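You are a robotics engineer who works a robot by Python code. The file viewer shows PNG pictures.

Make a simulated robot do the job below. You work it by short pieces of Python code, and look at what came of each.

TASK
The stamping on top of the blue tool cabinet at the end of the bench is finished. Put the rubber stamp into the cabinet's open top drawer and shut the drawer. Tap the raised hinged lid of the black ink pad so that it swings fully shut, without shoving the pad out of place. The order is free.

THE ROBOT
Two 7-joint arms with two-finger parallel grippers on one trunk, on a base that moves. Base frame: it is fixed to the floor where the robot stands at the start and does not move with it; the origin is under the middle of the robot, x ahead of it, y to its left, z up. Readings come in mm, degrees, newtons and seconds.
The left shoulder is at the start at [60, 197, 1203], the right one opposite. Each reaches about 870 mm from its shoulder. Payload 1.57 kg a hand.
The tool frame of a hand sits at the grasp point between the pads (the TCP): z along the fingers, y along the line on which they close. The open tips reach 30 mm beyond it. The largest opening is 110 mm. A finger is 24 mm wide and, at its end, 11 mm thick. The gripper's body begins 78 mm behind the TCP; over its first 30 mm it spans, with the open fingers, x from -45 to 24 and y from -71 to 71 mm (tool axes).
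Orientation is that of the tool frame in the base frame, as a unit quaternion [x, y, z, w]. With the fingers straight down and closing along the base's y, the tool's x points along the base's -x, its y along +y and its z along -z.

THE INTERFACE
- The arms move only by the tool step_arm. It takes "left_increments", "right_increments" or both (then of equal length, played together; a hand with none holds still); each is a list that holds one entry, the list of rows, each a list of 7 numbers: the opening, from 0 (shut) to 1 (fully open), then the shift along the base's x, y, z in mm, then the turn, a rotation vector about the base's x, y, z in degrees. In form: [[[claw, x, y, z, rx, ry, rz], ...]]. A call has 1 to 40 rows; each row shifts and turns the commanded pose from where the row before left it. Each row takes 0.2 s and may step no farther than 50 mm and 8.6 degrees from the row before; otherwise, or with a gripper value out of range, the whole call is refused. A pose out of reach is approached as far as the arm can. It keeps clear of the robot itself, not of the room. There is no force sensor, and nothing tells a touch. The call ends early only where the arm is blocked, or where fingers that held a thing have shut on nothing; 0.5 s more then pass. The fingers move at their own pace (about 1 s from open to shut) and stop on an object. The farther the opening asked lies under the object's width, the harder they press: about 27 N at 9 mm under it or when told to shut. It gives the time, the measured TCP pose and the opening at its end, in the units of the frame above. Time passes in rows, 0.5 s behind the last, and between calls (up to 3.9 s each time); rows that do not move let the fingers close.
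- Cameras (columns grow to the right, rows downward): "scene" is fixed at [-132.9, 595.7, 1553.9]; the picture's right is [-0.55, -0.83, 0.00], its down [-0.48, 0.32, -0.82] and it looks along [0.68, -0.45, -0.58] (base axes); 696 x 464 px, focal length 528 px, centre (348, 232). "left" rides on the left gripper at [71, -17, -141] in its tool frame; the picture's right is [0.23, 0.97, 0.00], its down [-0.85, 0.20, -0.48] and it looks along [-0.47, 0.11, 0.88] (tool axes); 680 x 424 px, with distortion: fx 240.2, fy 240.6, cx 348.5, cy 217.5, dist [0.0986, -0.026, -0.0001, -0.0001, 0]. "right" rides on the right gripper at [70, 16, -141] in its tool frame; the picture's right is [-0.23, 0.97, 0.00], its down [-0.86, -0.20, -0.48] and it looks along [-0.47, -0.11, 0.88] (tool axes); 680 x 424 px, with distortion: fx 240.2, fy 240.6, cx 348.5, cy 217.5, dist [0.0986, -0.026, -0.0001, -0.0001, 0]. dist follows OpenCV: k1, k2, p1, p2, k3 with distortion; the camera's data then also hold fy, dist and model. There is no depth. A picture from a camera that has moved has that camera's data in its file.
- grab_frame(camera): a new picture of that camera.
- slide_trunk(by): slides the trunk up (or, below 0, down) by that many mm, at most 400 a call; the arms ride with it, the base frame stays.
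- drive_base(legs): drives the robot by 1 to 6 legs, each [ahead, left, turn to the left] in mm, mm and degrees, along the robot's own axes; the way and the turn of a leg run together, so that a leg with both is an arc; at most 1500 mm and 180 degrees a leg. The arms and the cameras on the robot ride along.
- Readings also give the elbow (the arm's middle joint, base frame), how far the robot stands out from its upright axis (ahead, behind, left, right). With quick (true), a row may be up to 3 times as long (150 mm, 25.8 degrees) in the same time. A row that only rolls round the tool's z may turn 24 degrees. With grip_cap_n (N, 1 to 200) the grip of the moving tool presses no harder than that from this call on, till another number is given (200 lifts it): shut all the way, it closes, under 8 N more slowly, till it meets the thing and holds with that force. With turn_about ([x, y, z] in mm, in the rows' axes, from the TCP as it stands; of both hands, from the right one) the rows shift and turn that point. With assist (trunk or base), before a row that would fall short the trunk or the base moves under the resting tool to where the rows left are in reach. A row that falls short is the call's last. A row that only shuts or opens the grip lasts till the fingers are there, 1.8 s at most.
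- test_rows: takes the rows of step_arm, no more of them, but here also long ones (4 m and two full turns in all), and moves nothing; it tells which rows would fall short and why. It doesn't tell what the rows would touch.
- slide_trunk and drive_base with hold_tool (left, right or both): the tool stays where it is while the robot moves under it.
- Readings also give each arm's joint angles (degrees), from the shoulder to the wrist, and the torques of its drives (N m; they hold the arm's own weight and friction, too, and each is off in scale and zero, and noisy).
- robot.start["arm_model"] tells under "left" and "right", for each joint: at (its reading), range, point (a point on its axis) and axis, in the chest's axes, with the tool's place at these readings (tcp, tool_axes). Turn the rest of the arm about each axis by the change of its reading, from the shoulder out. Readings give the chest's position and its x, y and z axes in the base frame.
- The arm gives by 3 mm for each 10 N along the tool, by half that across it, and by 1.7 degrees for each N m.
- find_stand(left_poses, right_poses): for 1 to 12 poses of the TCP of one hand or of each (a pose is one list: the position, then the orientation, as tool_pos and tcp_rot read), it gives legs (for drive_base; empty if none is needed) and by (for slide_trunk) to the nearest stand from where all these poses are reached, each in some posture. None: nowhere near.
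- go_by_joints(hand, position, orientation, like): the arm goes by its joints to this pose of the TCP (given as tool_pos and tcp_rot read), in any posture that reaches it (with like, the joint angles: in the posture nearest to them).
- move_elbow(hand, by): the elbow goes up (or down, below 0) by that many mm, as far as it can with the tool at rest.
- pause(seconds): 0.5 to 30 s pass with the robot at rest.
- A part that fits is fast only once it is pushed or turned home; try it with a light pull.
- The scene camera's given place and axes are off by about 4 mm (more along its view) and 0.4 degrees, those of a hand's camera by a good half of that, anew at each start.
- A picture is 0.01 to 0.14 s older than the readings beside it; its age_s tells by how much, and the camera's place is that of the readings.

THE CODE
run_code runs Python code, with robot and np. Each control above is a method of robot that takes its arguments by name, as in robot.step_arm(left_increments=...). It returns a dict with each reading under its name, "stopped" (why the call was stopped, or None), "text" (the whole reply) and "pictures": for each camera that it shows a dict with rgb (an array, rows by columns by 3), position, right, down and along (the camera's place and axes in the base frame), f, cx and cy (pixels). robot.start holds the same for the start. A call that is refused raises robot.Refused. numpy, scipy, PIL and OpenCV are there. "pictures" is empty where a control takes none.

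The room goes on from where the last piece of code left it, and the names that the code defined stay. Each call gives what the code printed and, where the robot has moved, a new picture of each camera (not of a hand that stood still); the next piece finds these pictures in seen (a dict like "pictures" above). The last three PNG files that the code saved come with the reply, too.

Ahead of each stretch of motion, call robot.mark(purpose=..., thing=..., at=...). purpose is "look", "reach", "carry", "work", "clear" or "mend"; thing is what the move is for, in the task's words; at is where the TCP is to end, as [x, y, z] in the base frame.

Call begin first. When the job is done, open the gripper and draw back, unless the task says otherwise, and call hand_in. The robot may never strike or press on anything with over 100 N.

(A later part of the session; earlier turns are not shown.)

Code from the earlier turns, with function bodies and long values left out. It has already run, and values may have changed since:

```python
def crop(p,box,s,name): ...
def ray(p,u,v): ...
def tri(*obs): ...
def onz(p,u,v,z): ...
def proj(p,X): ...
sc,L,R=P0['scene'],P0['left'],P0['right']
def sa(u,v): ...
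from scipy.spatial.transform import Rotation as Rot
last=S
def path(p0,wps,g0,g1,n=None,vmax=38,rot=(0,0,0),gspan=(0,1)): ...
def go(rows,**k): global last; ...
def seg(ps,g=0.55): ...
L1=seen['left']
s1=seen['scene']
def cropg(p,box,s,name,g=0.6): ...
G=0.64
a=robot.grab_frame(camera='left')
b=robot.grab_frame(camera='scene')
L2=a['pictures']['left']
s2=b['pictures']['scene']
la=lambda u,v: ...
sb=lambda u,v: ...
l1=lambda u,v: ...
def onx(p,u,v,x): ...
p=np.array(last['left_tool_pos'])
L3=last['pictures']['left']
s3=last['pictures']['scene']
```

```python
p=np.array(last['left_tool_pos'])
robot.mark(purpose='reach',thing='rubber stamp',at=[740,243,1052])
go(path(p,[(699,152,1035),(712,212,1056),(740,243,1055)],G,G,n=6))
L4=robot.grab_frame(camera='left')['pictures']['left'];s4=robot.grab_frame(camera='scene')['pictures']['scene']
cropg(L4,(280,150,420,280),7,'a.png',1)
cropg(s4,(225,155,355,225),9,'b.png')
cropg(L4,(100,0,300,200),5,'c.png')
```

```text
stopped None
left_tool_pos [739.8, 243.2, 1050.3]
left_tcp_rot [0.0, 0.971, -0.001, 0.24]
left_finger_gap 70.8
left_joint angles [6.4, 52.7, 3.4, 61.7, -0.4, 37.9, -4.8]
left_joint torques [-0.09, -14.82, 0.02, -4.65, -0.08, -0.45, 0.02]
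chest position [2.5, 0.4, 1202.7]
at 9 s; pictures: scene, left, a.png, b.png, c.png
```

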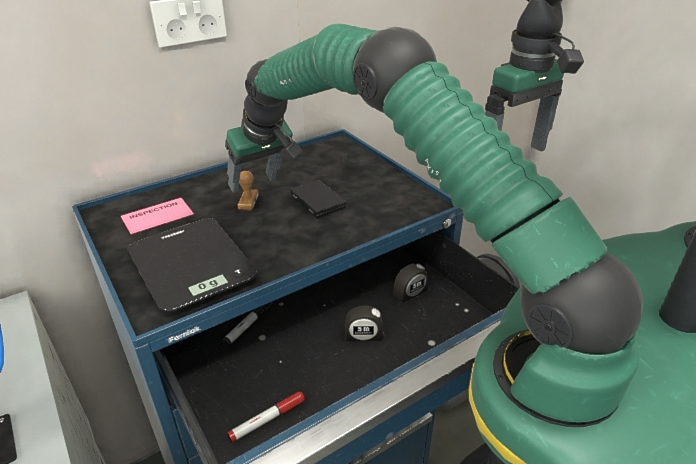

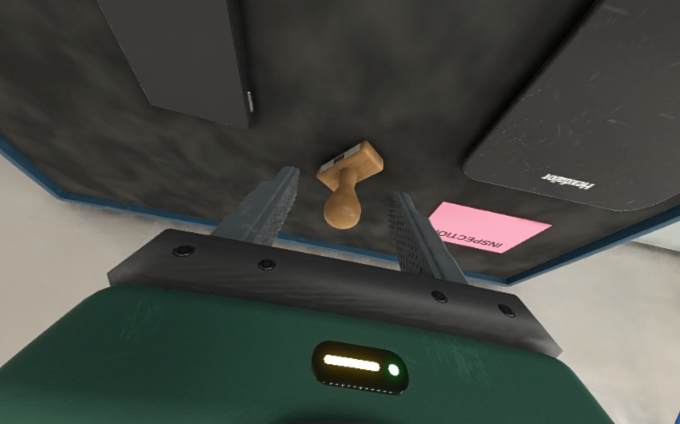

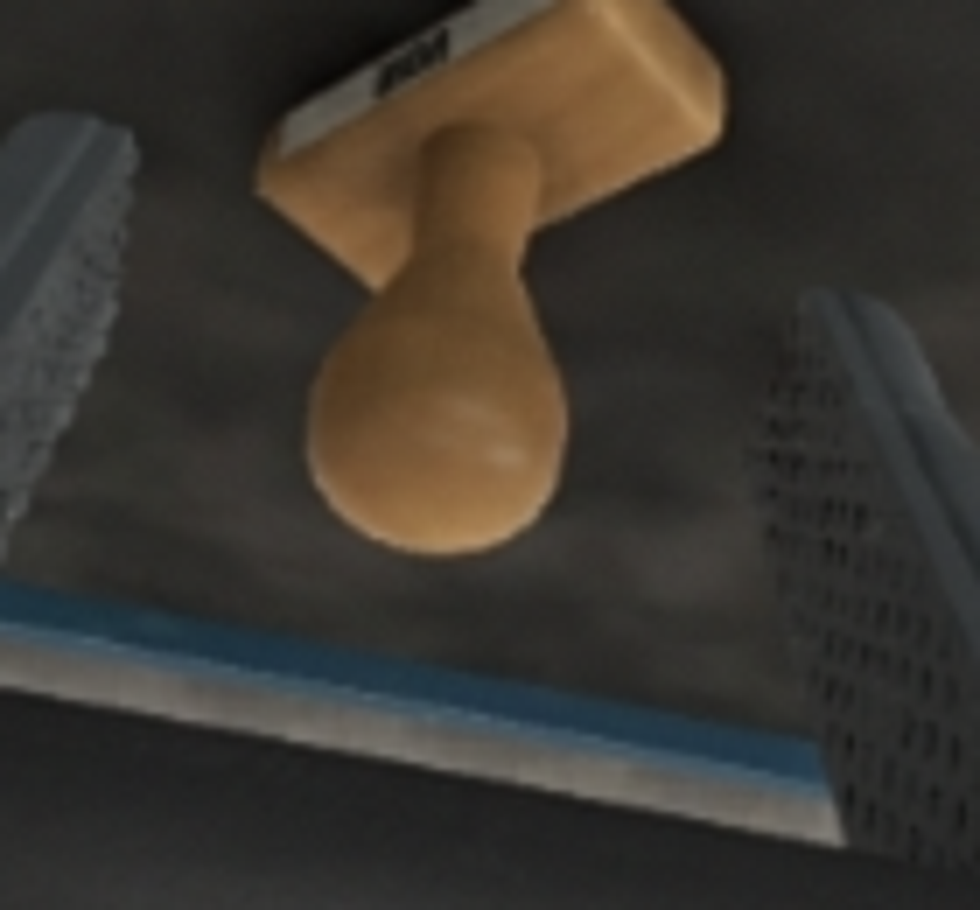

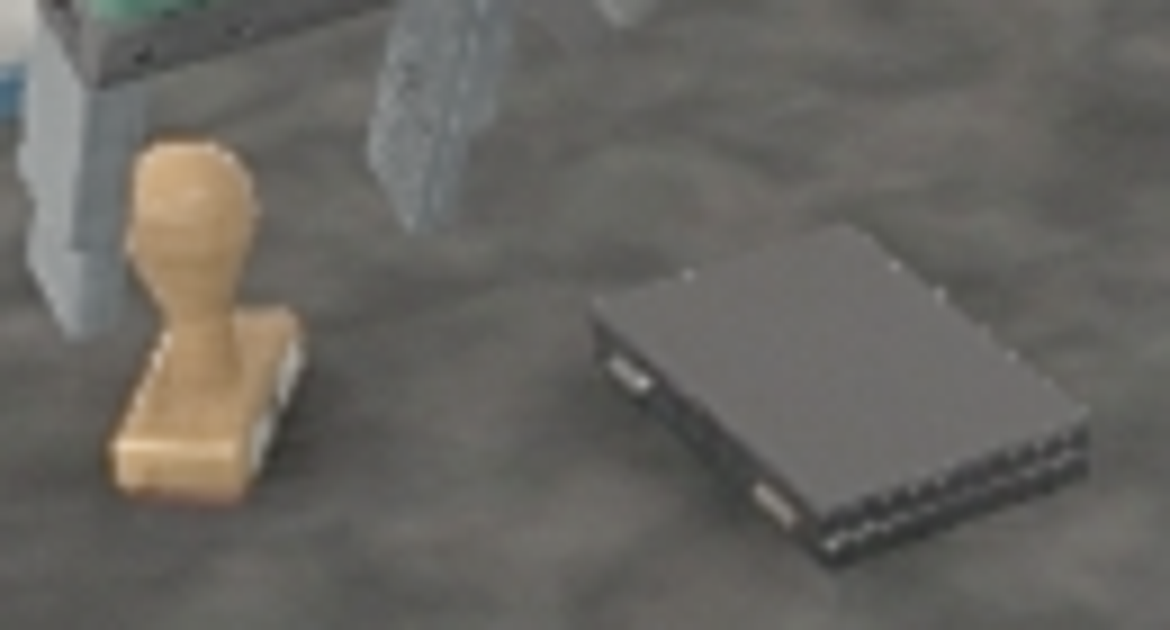

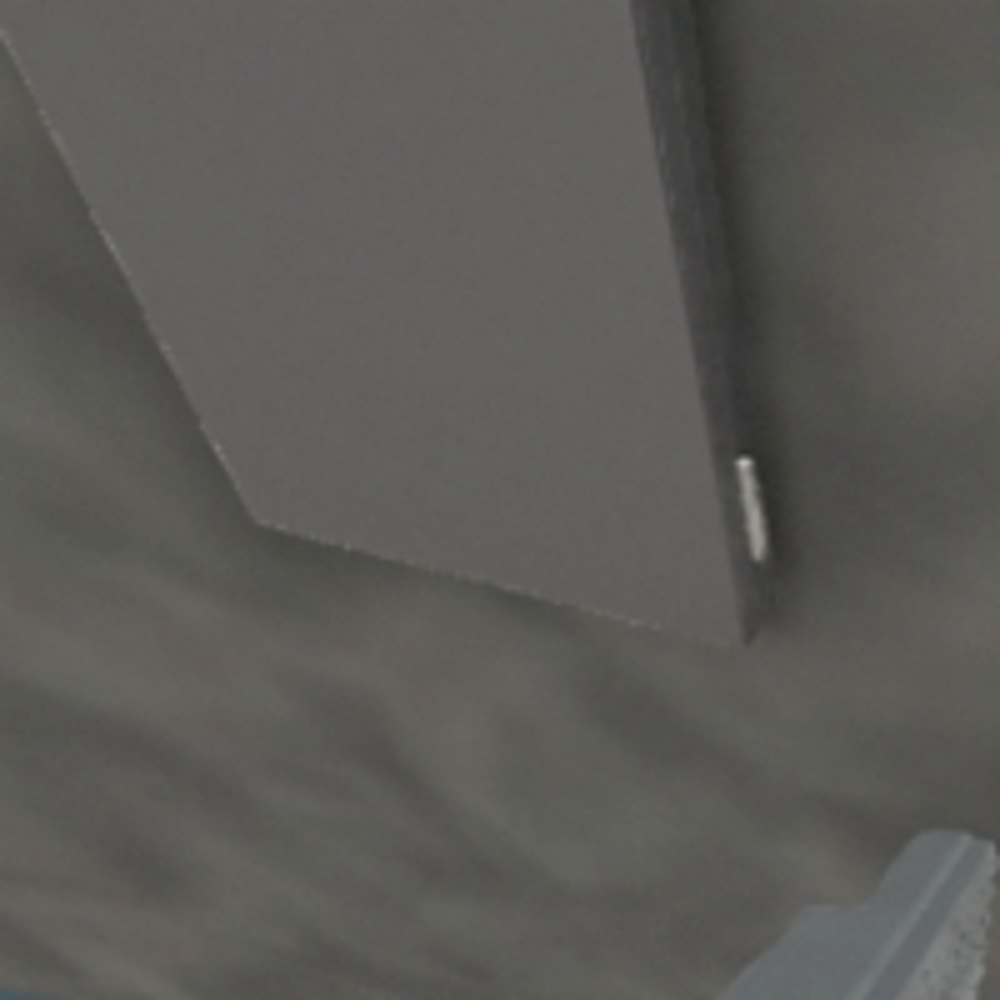

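```python
k4=(L4,280+438/7-.5,150+432/7-.5)
K,e=tri(k4,l1(797,982),(sc,*sa(273,289)));print(K,e)
print(tri(k4,l1(797,982)),tri(k4,(sc,*sa(273,289))))
print('diam',260/7/240*np.linalg.norm(K-L4['position']))
print('c2',tri((L4,280+722/7-.5,150+135/7-.5),l1(960,838),sb(112,443)))
print('c3',tri((L4,280+257/7-.5,150+188/7-.5),l1(686,890),sb(300,313)))
print('tape base',onz(sc,345,340,800),onz(sc,383,340,800),'black marker',onz(sc,226,341,808),onz(sc,256,314,808))
print('top frame lower edge',onx(sc,153,351,508),onx(sc,443,229,508))
# clearance of the leaned hand in the drawer
Rm=Rot.from_quat(last['left_tcp_rot']).as_matrix()
for q in [(24,0,-78),(-45,0,-78),(-45,0,-108),(71,-17,-141),(95,-17,-135),(45,0,-120)]:print(q,(np.array([450,285,860])+Rm@q).round())
```

```text
[ 786.   243.1 1014.9] [2.7, 1.1, 1.8]
(array([ 777.8,  242.5, 1023.9]), [0.4, 0.4]) (array([ 789.5,  242.8, 1013.3]), [2.1, 2.1])
diam 33.50761790647673
c2 (array([770.6, 274. , 968.7]), [1.4, 1.0, 0.5])
c3 (array([800.3, 212.1, 969.1]), [2.0, 1.2, 1.0])
tape base [460.4 209.6 800. ] [420.1 148.8 800. ] black marker [576.5 403.  808. ] [611.3 324.1 808. ]
top frame lower edge [508.  536.7 925.6] [508.  -65.5 925.9]
(24, 0, -78) [392. 285. 918.]
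(-45, 0, -78) [453. 285. 950.]
(-45, 0, -108) [440. 285. 977.]
(71, -17, -141) [321. 268. 952.]
(95, -17, -135) [303. 268. 935.]
(45, 0, -120) [354. 285. 945.]
at 9 s; pictures: none, as the robot has not moved
```

```python
p=np.array(last['left_tool_pos'])
robot.mark(purpose='reach',thing='rubber stamp',at=[784,243,1017])
go(path(p,[(784,243,1017)],G,0.5,n=4)+[[0,0,0,0,0,0,0]])
```

```text
stopped None
left_tool_pos [783.9, 243.7, 1017.0]
left_tcp_rot [0.0, 0.971, -0.001, 0.24]
left_finger_gap 29.7
left_joint angles [5.3, 68.1, 3.0, 37.9, -0.7, 46.2, -4.5]
left_joint torques [0.25, -16.3, 0.23, -4.95, -0.07, -0.49, 0.01]
chest position [2.7, 0.3, 1202.7]
at 11 s; pictures: scene, left
```

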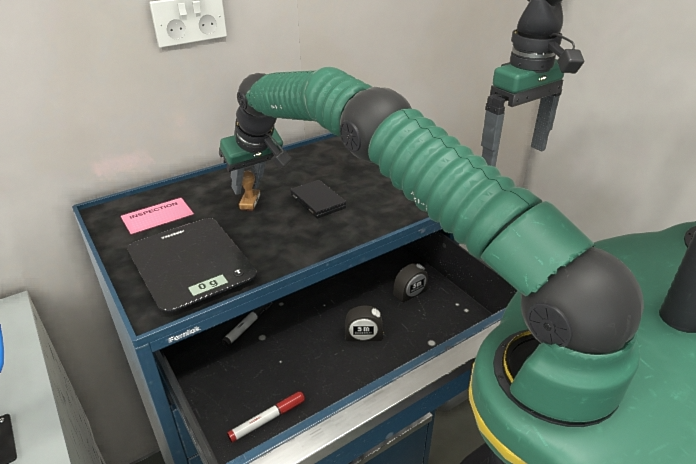

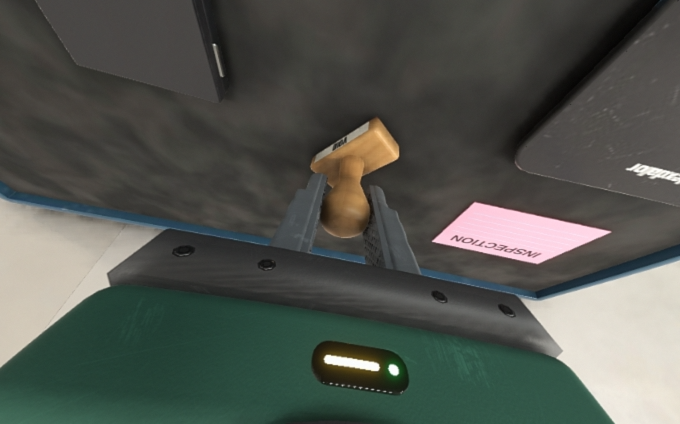

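```python
L5=seen['left'];s5=seen['scene']
p=np.array(last['left_tool_pos'])
r=path(p,[(772,246,1062),(620,265,1082),(478,283,1064),(452,285,1005),(452,285,885)],0,0,vmax=44)
t=robot.test_rows(left_increments=[r+[[0,0,0,-25,0,0,0]]])['text'];print(t,len(r))
if 'every row' in t:
    robot.mark(purpose='carry',thing='rubber stamp',at=[452,285,864])
    go(r)
    L6=robot.grab_frame(camera='left')['pictures']['left'];s6=robot.grab_frame(camera='scene')['pictures']['scene'];R6=robot.grab_frame(camera='right')['pictures']['right']
    cropg(s6,(230,250,430,430),5,'a.png')
    cropg(R6,(420,0,680,200),4,'b.png')
```

```text
every row is in reach 19
stopped None
left_tool_pos [451.1, 284.3, 885.2]
left_tcp_rot [0.0, 0.971, -0.001, 0.24]
left_finger_gap 29.7
left_joint angles [41.3, 45.9, 24.6, 134.5, 12.3, -23.6, -40.0]
left_joint torques [-0.1, -9.4, 1.47, -1.11, -0.32, -0.38, -0.07]
chest position [1.6, 1.7, 1201.7]
at 16 s; pictures: scene, left, a.png, b.png
```

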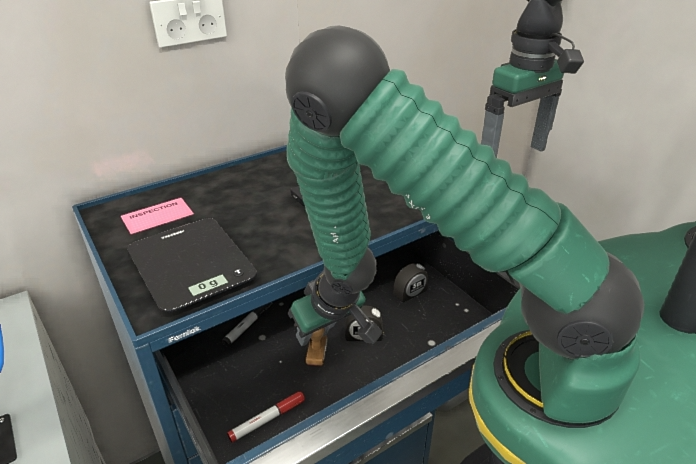

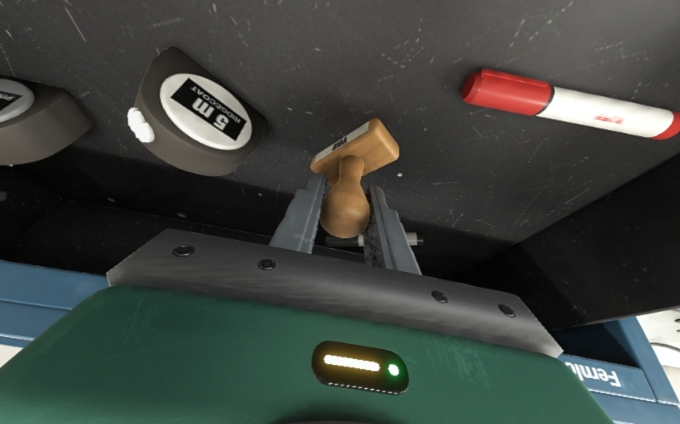

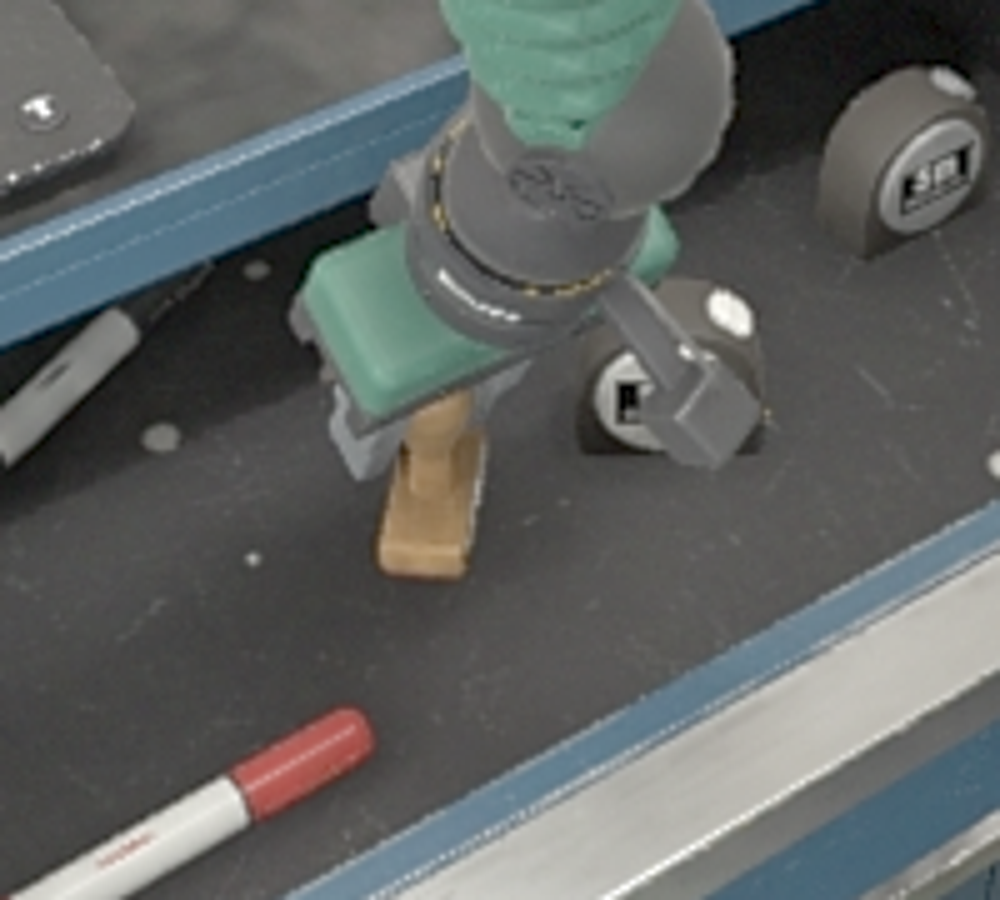

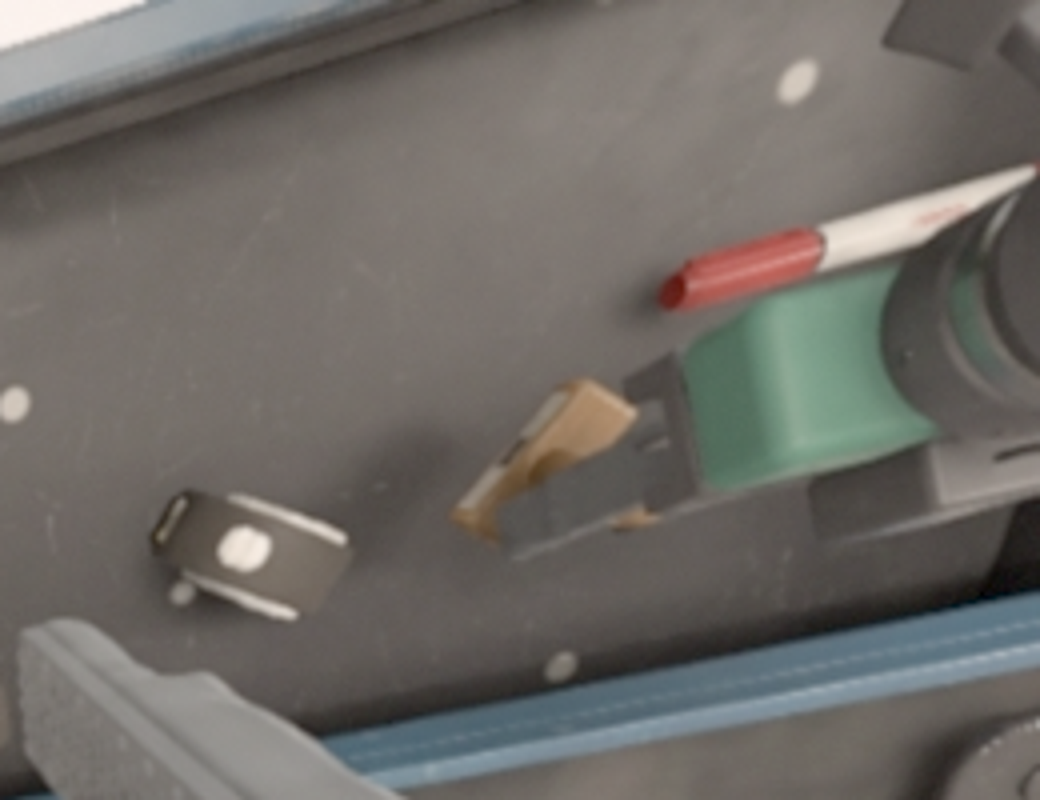

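```python
s6f=lambda u,v:(s6,230+u/5-.5,250+v/5-.5)
r6f=lambda u,v:(R6,420+u/4-.5,v/4-.5)
def blob(p,u,v,r=4):
    a=p['rgb'].astype(float).mean(2);u0,v0=int(round(u)),int(round(v));w=a[v0-r:v0+r+1,u0-r:u0+r+1];w=np.clip(w-(np.median(w)+w.max())/2,0,None)
    yy,xx=np.mgrid[-r:r+1,-r:r+1];return (p,u0+(w*xx).sum()/w.sum(),v0+(w*yy).sum()/w.sum())
o=[blob(L6,400,175),blob(s6,280,361),blob(L,331,102),blob(R,566,130)]
print(tri(*o),tri(o[0],o[2]),tri(o[0],o[3]),tri(o[0],o[1]))
print('c1',tri(s6f(466,545),r6f(585,385),(L6,377,123)))
print('c2',tri(s6f(380,541),r6f(637,413),(L6,398,157)))
print('c3',tri(s6f(487,437),r6f(455,517),(L6,310,168)))
print('grasp-time c1,c2,c3',[onz(L5,*q,969.5) for q in [(377,123),(398,157),(310,168)]])
cropg(s5,(225,155,355,225),9,'b.png')
cropg(L6,(280,100,430,260),6,'a.png',.8)
```

```text
(array([487.5, 337.3, 799.4]), [2.9, 3.5, 3.0, 3.9]) (array([491.1, 336.5, 796.5]), [0.8, 0.8]) (array([482.5, 333.1, 808.1]), [1.9, 1.9]) (array([488.7, 335.7, 796. ]), [2.3, 2.3])
c1 (array([408.7, 289.8, 848.4]), [0.8, 2.0, 1.5])
c2 (array([427.2, 312.1, 847.9]), [1.6, 1.7, 2.8])
c3 (array([453.8, 253. , 844.7]), [3.6, 1.2, 4.3])
grasp-time c1,c2,c3 [array([748.1, 250.2, 969.5]), array([770.3, 273.2, 969.5]), array([801.4, 210.4, 969.5])]
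at 16 s; pictures: b.png, a.png
```

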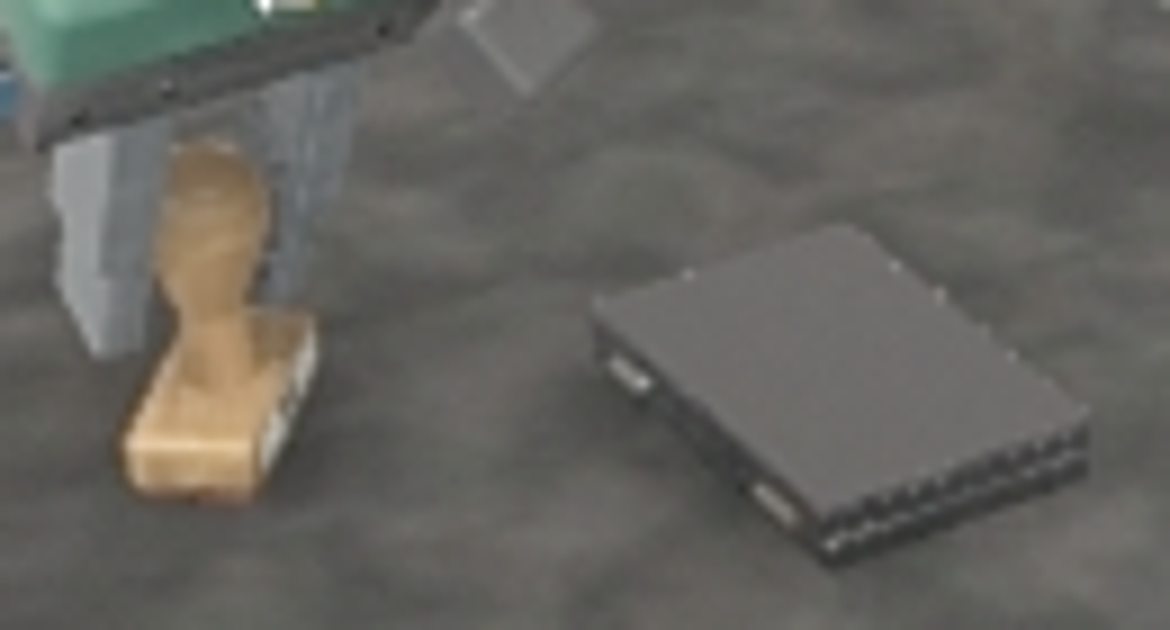

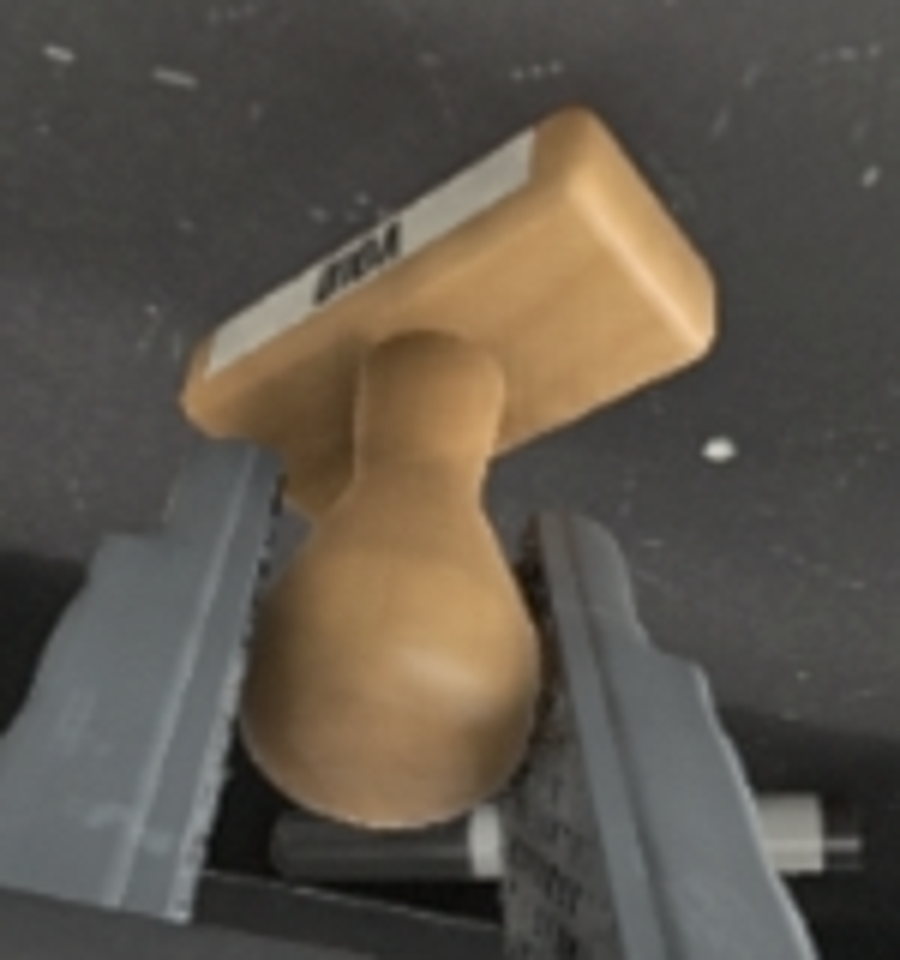

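```python
from scipy.optimize import least_squares
l2=lambda u,v:(L2,230+u/5-0.5,20+v/5-0.5)
l4=lambda u,v:(L4,280+u/7-.5,150+v/7-.5)
l6=lambda u,v:(L6,280+u/6-.5,100+v/6-.5)
s5f=lambda u,v:(s5,225+u/9-0.5,155+v/9-0.5)
dlt=np.array([451.1,284.3,885.2])-[783.9,243.7,1017.0]
s5m=dict(s5);s5m['position']=s5['position']+dlt
def kind(p): return 0 if 'dist' not in p else (2 if (p is R or p is R6) else 1)
pts={'spot':o,
'spot2':[blob(sc,431,343,6),blob(R,423,101,6)],
'spot3':[blob(sc,466,310),blob(R,365,132)],
'spot4':[blob(sc,457,304),blob(R,368,143)],
'spot5':[blob(sc,262,337,6),blob(R,560,166,6)],
'T':[(L1,476,75),(sc,237.5,271.5),(L,333.7,163.7)],
'padc':[l2(90,66),l1(70,66),sb(1086,455)],
'padh':[l2(660,243),l1(478,177),sb(818,548)],
'lidf':[l2(135,358),sb(1010,282)],
'lidt':[l1(480,264),sb(725,308)],
'knob':[k4,l1(797,982),sb(185,212)],
'c2':[l4(722,135),l1(960,838),sb(112,443)],
'c3':[l4(257,188),l1(686,890),sb(300,313)],
'd1':[s6f(466,545),r6f(590,385),l6(578,180),(s5m,*s5f(256,447)[1:])],
'd2':[s6f(380,541),r6f(637,413),l6(712,345),(s5m,*s5f(125,441)[1:])],
'd3':[s6f(487,437),r6f(458,517),l6(182,408),(s5m,*s5f(315,317)[1:])],
'tape':[blob(sc,375,312,8),blob(L,217,37,10),blob(R,481,136,9),blob(L6,141,125,24)]}
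names=list(pts)
def adj(p,c):
    B=np.array([p['right'],p['down'],p['along']]).T
    q=dict(p);q['position']=p['position']+B@c[:3];B2=B@Rot.from_rotvec(np.radians(c[3:])).as_matrix()
    q['right'],q['down'],q['along']=B2.T;return q
sig=np.array([[3,3,6,.3,.3,.3],[1.7,1.7,3,.2,.2,.2],[1.7,1.7,3,.2,.2,.2]])
def res(x):
    C=x[:18].reshape(3,6);X=x[18:].reshape(-1,3);r=list((C/sig).ravel())
    for n,P in zip(names,X):
        for p,u,v in pts[n]: r+=list((proj(adj(p,C[kind(p)]),P)-[u,v])/0.7)
    return np.array(r)
x0=np.r_[np.zeros(18),np.ravel([tri(*pts[n])[0] for n in names])]
sol=least_squares(res,x0,loss='soft_l1');C=sol.x[:18].reshape(3,6);print(C.round(2),np.sqrt(np.mean(sol.fun**2)))
for n,P in zip(names,sol.x[18:].reshape(-1,3)):print(n,P.round(1))
XX=dict(zip(names,sol.x[18:].reshape(-1,3)))
print('pad bottom',onx(adj(L2,C[1]),*l2(662,210)[1:],XX['padh'][0]),onx(adj(s1,C[0]),*sb(828,568)[1:],XX['padh'][0]))
```

```text
[[-0.37 -0.38 -2.87  0.13  0.09  0.32]
 [ 1.01 -0.29 -1.65  0.21  0.02 -0.07]
 [-0.96  0.19  1.37 -0.03 -0.26  0.02]] 0.6177097803984469
spot [487.5 336.2 798.2]
spot2 [365.   75.  800.1]
spot3 [392.7 -42.9 800.9]
spot4 [416.2 -39.9 800.7]
spot5 [559.6 337.5 799.5]
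T [555.3 366.6 980.5]
padc [646.3  85.5 968. ]
padh [646.3 156.  968.6]
lidf [ 645.6  106.4 1021.3]
lidt [ 644.8  177.5 1038.5]
knob [ 778.8  243.4 1021.3]
c2 [764.2 273.5 975.2]
c3 [791.4 213.4 977.7]
d1 [411.1 289.8 846.6]
d2 [428.9 311.5 844.7]
d3 [456.2 252.  844.9]
tape [440.3 154.5 860. ]
pad bottom [646.3 155.6 960.4] [646.3 154.6 962.3]
at 16 s; pictures: none, as the robot has not moved
```

```python
p=np.array(last['left_tool_pos'])
robot.mark(purpose='carry',thing='rubber stamp',at=[451,284,856])
go(path(p,[(p[0],p[1],855.5)],0,0,n=5))
```

```text
stopped None
left_tool_pos [453.2, 284.3, 855.8]
left_tcp_rot [0.0, 0.971, -0.001, 0.24]
left_finger_gap 29.7
left_joint angles [40.6, 52.3, 23.3, 131.8, 10.4, -27.1, -40.2]
left_joint torques [0.19, -9.83, 1.42, -0.42, -0.15, -0.2, -0.05]
chest position [1.6, 1.8, 1201.7]
at 18 s; pictures: scene, left
```

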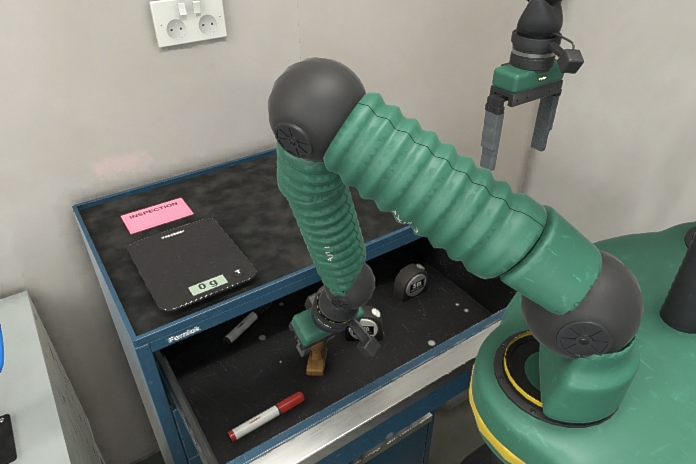

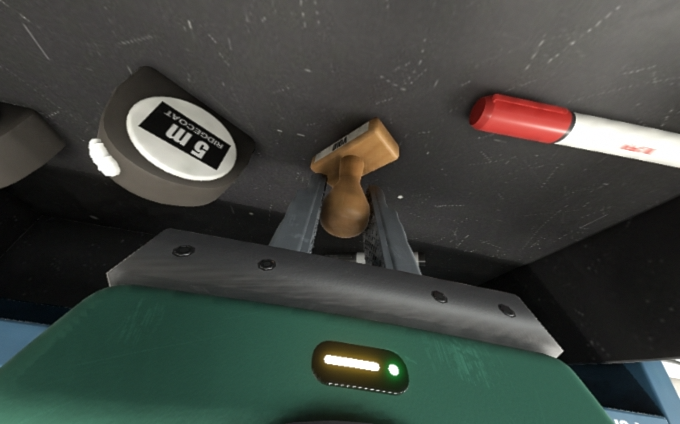

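```python
A=lambda p:adj(p,C[kind(p)])
def yline(o1,o2):
    (a,d),(b,e)=ray(A(o1[0]),*o1[1:]),ray(A(o2[0]),*o2[1:])
    t=np.linalg.solve(np.array([[d[0],-e[0]],[d[2],-e[2]]]),(b-a)[[0,2]]);return (a+d*t[0]).round(1),(b+e*t[1]).round(1)
print('panel inner',yline((sc,503.3,309.3),(R,260+700/3,3)))
print('panel outer',yline((sc,120+1142/3,280+118/3),(R,260+580/3,0)))
print('handle edge',yline((sc,120+1065/3,280+232/3),(R,260+187/3,20/3)))
print('cab corner',tri((A(sc),463,205),(A(R),341,228)),tri((A(L1),676,68),(A(sc),135.5,340.5),(A(L),465,160)))
s7=seen['scene']
cropg(s7,(260,330,500,464),5,'a.png',.7)
cropg(R,(280,0,420,90),7,'b.png',1)
p=np.array(last['left_tool_pos'])
for y in (330,380,410,430,450):
  for lean in (0,10):
    ps=[p,(415,285,940),(370,300,1000),(190,y,990),(188,y,920),(465,y,920)]
    r=seg(ps,0.5);r[2][5]=28-lean
    print(y,lean,robot.test_rows(left_increments=[r])['text'])
```

```text
panel inner (array([268.9,  11.5, 928.9]), array([268.9, 129.8, 928.9]))
panel outer (array([254.2,  33.9, 929.4]), array([254.2,  84.5, 929.4]))
handle edge (array([221.4, 125. , 924.7]), array([221.4, -68. , 924.7]))
cab corner (array([ 505.6, -115.4,  970.5]), [0.0, 0.0]) (array([508.4, 558. , 967.7]), [0.8, 3.2, 2.5])
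330 0 left hand would fall short: row 2, 3, 4, 5 (row 2: joint 4 at its end (1 is at the shoulder); short by 54.0 mm and 0.0 degrees; another posture of the arm reaches the last pose; with assist the robot looks for a place from which the rows are in reach)
330 10 left hand would fall short: row 2, 3, 4, 5 (row 2: joint 4 at its end (1 is at the shoulder); short by 54.0 mm and 0.0 degrees; another posture of the arm reaches the last pose; with assist the robot looks for a place from which the rows are in reach)
380 0 left hand would fall short: row 2, 3, 4 (row 2: joint 4 at its end (1 is at the shoulder); short by 54.0 mm and 0.0 degrees; another posture of the arm reaches the last pose; with assist the robot looks for a place from which the rows are in reach)
380 10 left hand would fall short: row 2, 3, 4, 5 (row 2: joint 4 at its end (1 is at the shoulder); short by 54.0 mm and 0.0 degrees; another posture of the arm reaches the last pose; with assist the robot looks for a place from which the rows are in reach)
410 0 left hand would fall short: row 2, 3, 4 (row 2: joint 4 at its end (1 is at the shoulder); short by 54.0 mm and 0.0 degrees; another posture of the arm reaches the last pose; with assist the robot looks for a place from which the rows are in reach)
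410 10 left hand would fall short: row 2, 3, 4, 5 (row 2: joint 4 at its end (1 is at the shoulder); short by 54.0 mm and 0.0 degrees; another posture of the arm reaches the last pose; with assist the robot looks for a place from which the rows are in reach)
430 0 left hand would fall short: row 2, 3 (row 2: joint 4 at its end (1 is at the shoulder); short by 54.0 mm and 0.0 degrees; another posture of the arm reaches the last pose; with assist the robot looks for a place from which the rows are in reach)
430 10 left hand would fall short: row 2, 3, 4 (row 2: joint 4 at its end (1 is at the shoulder); short by 54.0 mm and 0.0 degrees; another posture of the arm reaches the last pose; with assist the robot looks for a place from which the rows are in reach)
450 0 left hand would fall short: row 2, 3 (row 2: joint 4 at its end (1 is at the shoulder); short by 54.0 mm and 0.0 degrees; another posture of the arm reaches the last pose; with assist the robot looks for a place from which the rows are in reach)
450 10 left hand would fall short: row 2, 3, 4 (row 2: joint 4 at its end (1 is at the shoulder); short by 54.0 mm and 0.0 degrees; another posture of the arm reaches the last pose; with assist the robot looks for a place from which the rows are in reach)
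at 18 s; pictures: scene, a.png, b.png
```

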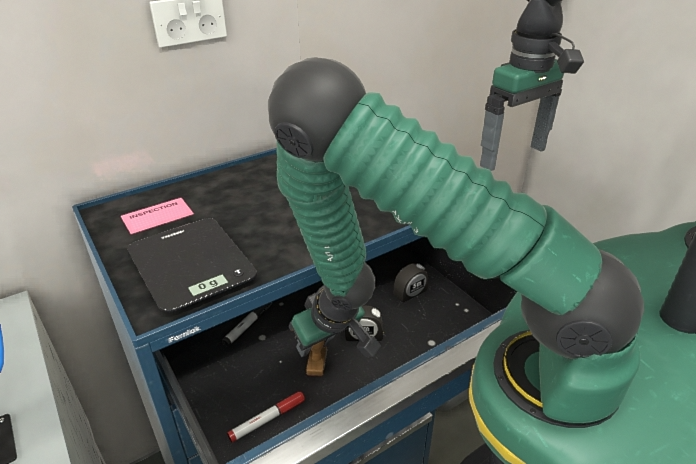

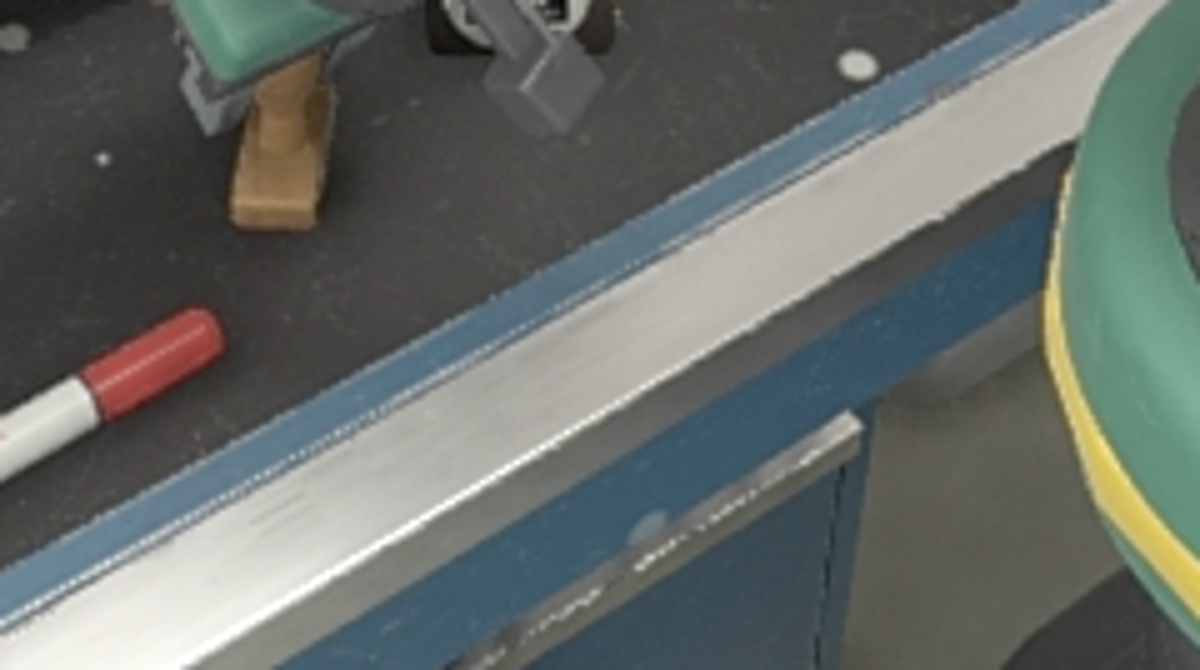

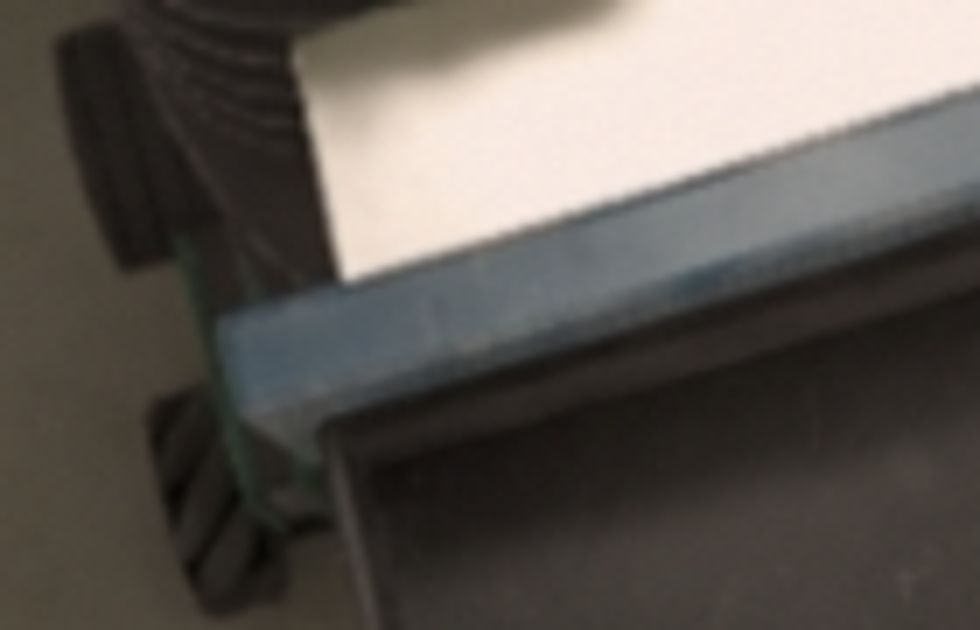

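```python
p=np.array(last['left_tool_pos'])
r=path(p,[(430,285,925),(375,350,982),(255,445,992),(192,462,978),(187,462,922)],0.55,0.0,vmax=42,gspan=(0.42,0.9))
n=len(r);t=np.linspace(0,1,n+1);u=np.clip((t-0.08)/0.5,0,1);e=3*u**2-2*u**3
for i in range(n):r[i][5]=float(27.8*(e[i+1]-e[i]))
push=path((187,462,922),[(462,462,922)],0,0,n=15)
t=robot.test_rows(left_increments=[r+push])['text'];print(t,n)
print(np.c_[np.array(r)[:,0],p+np.cumsum(np.array(r)[:,1:4],0),np.cumsum(np.array(r)[:,5])].round(2))
if 'every row' in t:
    robot.mark(purpose='clear',thing='rubber stamp',at=[float(x) for x in p])
    go([[0.55,0,0,0,0,0,0]])
    robot.mark(purpose='reach',thing='top drawer',at=[187,462,922])
    go(r)
```

```text
every row is in reach 17
[[5.5000e-01 4.5226e+02 2.8430e+02 8.6027e+02 0.0000e+00]
 [5.5000e-01 4.4929e+02 2.8434e+02 8.7290e+02 4.5000e-01]
 [5.5000e-01 4.4368e+02 2.8447e+02 8.9236e+02 2.7100e+00]
 [5.5000e-01 4.3410e+02 2.8482e+02 9.1695e+02 6.3800e+00]
 [5.5000e-01 4.1913e+02 2.9200e+02 9.4300e+02 1.0930e+01]
 [5.5000e-01 4.0233e+02 3.1430e+02 9.6452e+02 1.5810e+01]
 [5.5000e-01 3.8184e+02 3.4246e+02 9.7985e+02 2.0480e+01]
 [4.9000e-01 3.5430e+02 3.7063e+02 9.8548e+02 2.4390e+01]
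 [4.2000e-01 3.2499e+02 3.9822e+02 9.8888e+02 2.7000e+01]
 [3.6000e-01 2.9397e+02 4.2311e+02 9.9105e+02 2.7800e+01]
 [2.9000e-01 2.6112e+02 4.4241e+02 9.9198e+02 2.7800e+01]
 [2.2000e-01 2.2775e+02 4.5366e+02 9.8967e+02 2.7800e+01]
 [1.6000e-01 1.9810e+02 4.6096e+02 9.8249e+02 2.7800e+01]
 [9.0000e-02 1.8864e+02 4.6200e+02 9.5975e+02 2.7800e+01]
 [2.0000e-02 1.8732e+02 4.6200e+02 9.3954e+02 2.7800e+01]
 [0.0000e+00 1.8702e+02 4.6200e+02 9.2657e+02 2.7800e+01]
 [0.0000e+00 1.8700e+02 4.6200e+02 9.2200e+02 2.7800e+01]]
stopped None
left_tool_pos [451.5, 284.6, 856.5]
left_tcp_rot [0.0, 0.971, -0.001, 0.24]
left_finger_gap 60.8
left_joint angles [40.7, 52.2, 23.3, 132.1, 10.4, -27.1, -40.2]
left_joint torques [0.29, -10.14, 1.67, -0.72, -0.28, -0.28, -0.03]
chest position [1.6, 1.8, 1201.7]
stopped None
left_tool_pos [184.8, 462.3, 922.4]
left_tcp_rot [0.001, 1.0, 0.0, 0.0]
left_finger_gap 0.1
left_joint angles [57.1, 29.1, -8.4, 137.1, 16.4, 14.6, -80.4]
left_joint torques [0.9, -7.95, -0.06, -1.25, 0.02, -0.04, -0.04]
chest position [2.7, 2.3, 1203.3]
at 22 s; pictures: scene, left
```

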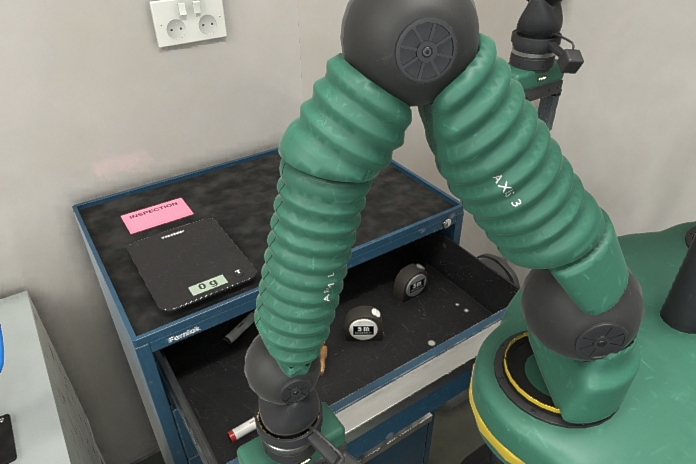

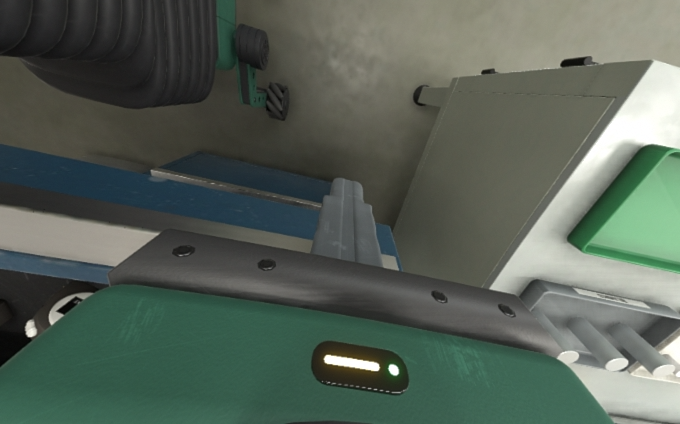

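```python
R8=robot.grab_frame(camera='right')['pictures']['right'];L8=seen['left']
cropg(R8,(420,0,680,200),4,'b.png')
cropg(sc,(120,320,260,464),6,'a.png',.7)
print('handle left end',onz(A(L8),396,255,924.7))
```

```text
handle left end [207.8 504.7 924.7]
at 22 s; pictures: b.png, a.png
```

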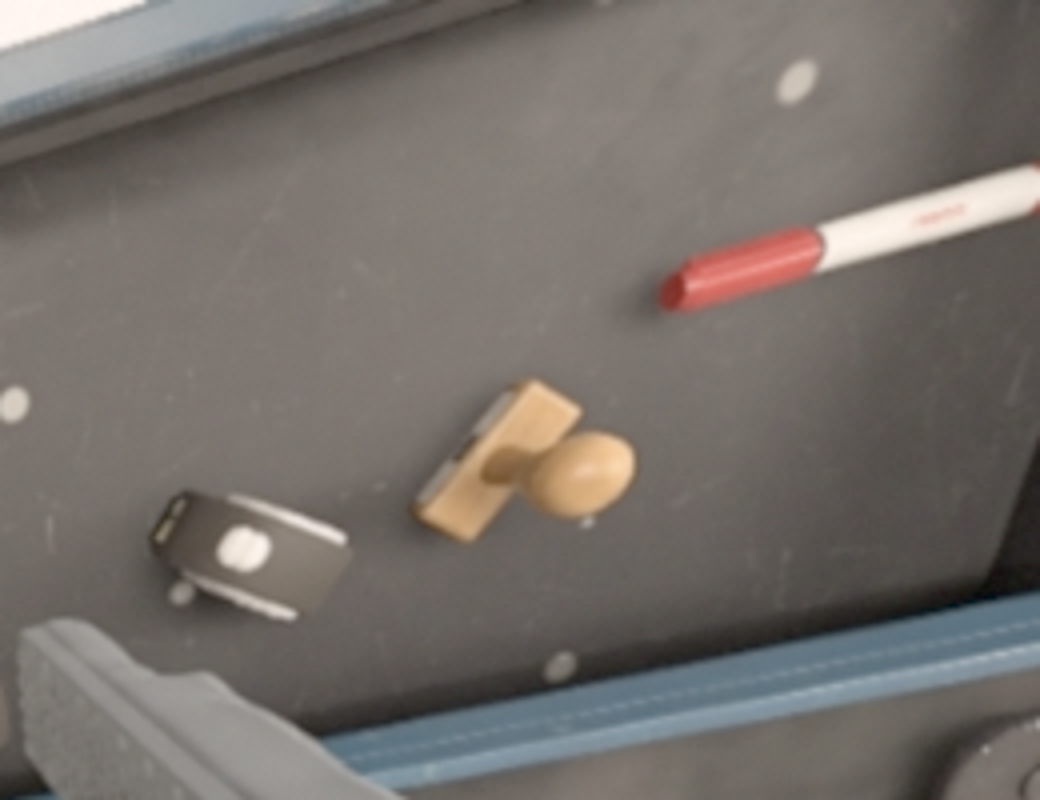

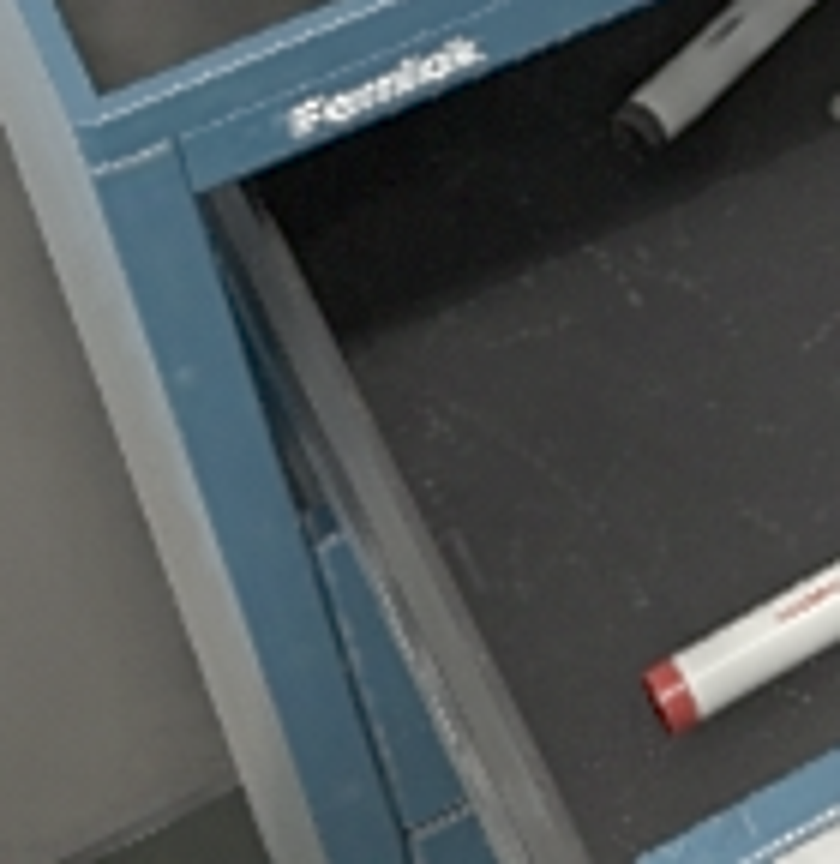

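```python
cropg(L8,(0,130,420,300),3,'a.png',.7)
for u in (30,100,140,290,390):
    col=L8['rgb'][150:290,u-1:u+2].astype(float).mean(1)
    d=np.abs(np.diff(col,axis=0)).sum(1)
    pk=[i for i in range(1,len(d)-1) if d[i]>18 and d[i]>=d[i-1] and d[i]>=d[i+1]]
    print(u,[(150+i+.5,col[min(i+3,139)].round().tolist(),onz(A(L8),u,150+i+.5,924.7).tolist()) for i in pk])
```

```text
30 [(175.5, [31.0, 50.0, 63.0], [200.6, 285.8, 924.7]), (207.5, [83.0, 82.0, 70.0], [222.6, 279.1, 924.7]), (211.5, [153.0, 149.0, 137.0], [225.5, 278.2, 924.7]), (253.5, [62.0, 76.0, 87.0], [259.6, 267.8, 924.7]), (255.5, [60.0, 81.0, 93.0], [261.4, 267.3, 924.7]), (273.5, [41.0, 39.0, 39.0], [278.1, 262.3, 924.7])]
100 [(164.5, [30.0, 52.0, 66.0], [184.9, 323.1, 924.7]), (223.5, [160.0, 155.0, 145.0], [225.6, 314.6, 924.7]), (263.5, [49.0, 64.0, 77.0], [259.3, 307.9, 924.7]), (267.5, [64.0, 83.0, 95.0], [263.0, 307.1, 924.7]), (282.5, [34.0, 33.0, 32.0], [277.5, 304.4, 924.7])]
140 [(227.5, [129.0, 131.0, 118.0], [223.4, 336.7, 924.7]), (230.5, [165.0, 161.0, 149.0], [225.8, 336.4, 924.7]), (247.5, [64.0, 63.0, 60.0], [239.9, 334.4, 924.7]), (280.5, [36.0, 39.0, 36.0], [270.3, 330.4, 924.7]), (284.5, [47.0, 75.0, 62.0], [274.3, 329.9, 924.7])]
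290 [(172.5, [38.0, 50.0, 56.0], [164.4, 424.1, 924.7]), (196.5, [93.0, 93.0, 86.0], [179.8, 425.8, 924.7]), (200.5, [48.0, 51.0, 50.0], [182.5, 426.1, 924.7]), (204.5, [41.0, 63.0, 75.0], [185.3, 426.4, 924.7]), (235.5, [99.0, 99.0, 88.0], [208.6, 429.1, 924.7]), (249.5, [55.0, 55.0, 52.0], [220.3, 430.5, 924.7])]
390 [(225.5, [51.0, 63.0, 66.0], [185.5, 493.2, 924.7]), (227.5, [54.0, 69.0, 75.0], [187.0, 493.7, 924.7]), (255.5, [128.0, 128.0, 117.0], [209.2, 500.7, 924.7]), (268.5, [57.0, 56.0, 54.0], [220.5, 504.3, 924.7])]
at 22 s; pictures: a.png
```

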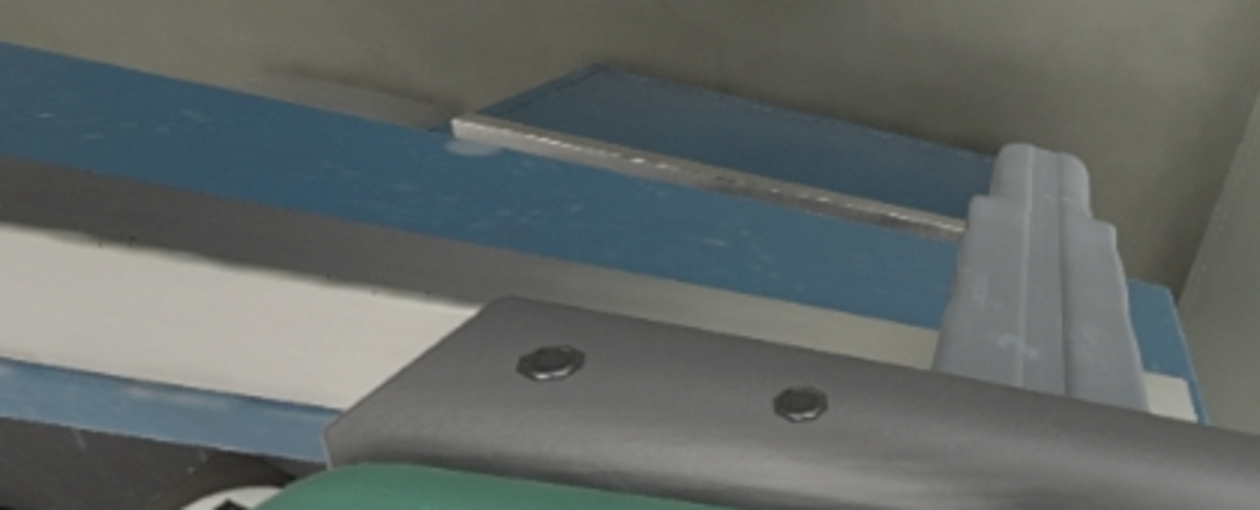

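```python
p=np.array(last['left_tool_pos'])
tot=464-p[0];a=[4,7,6,5];n=21
base=np.linspace(4,2,n);w=np.sin(np.pi*np.arange(n)/(n-1))
st=a+list(base+w/w.sum()*(tot-sum(a)-base.sum()))
r=[[0,float(s),0,0,0,0,0] for s in st]
t=robot.test_rows(left_increments=[r])['text'];print(t,np.round(st,1))
if 'every row' in t:
    robot.mark(purpose='work',thing='top drawer',at=[464,462,922])
    go(r)
    R9=robot.grab_frame(camera='right')['pictures']['right'];s9=robot.grab_frame(camera='scene')['pictures']['scene']
    cropg(R9,(310,100,680,260),3,'b.png',.8)
    cropg(s9,(120,280,300,464),5,'a.png',.7)
```

```text
every row is in reach [ 4.   7.   6.   5.   4.   6.3  8.5 10.6 12.6 14.3 15.8 16.9 17.7 18.2
 18.3 18.  17.3 16.3 15.  13.3 11.4  9.2  6.9  4.5  2. ]
stopped None
left_tool_pos [458.8, 461.0, 920.0]
left_tcp_rot [0.0, 1.0, -0.001, -0.001]
left_finger_gap 0.1
left_joint angles [22.7, 49.5, -14.8, 92.4, 17.4, 40.6, -45.9]
left_joint torques [-2.16, -14.01, 0.1, -6.14, 0.8, -0.93, 0.0]
chest position [0.4, 2.3, 1202.6]
at 27 s; pictures: scene, left, b.png, a.png
```

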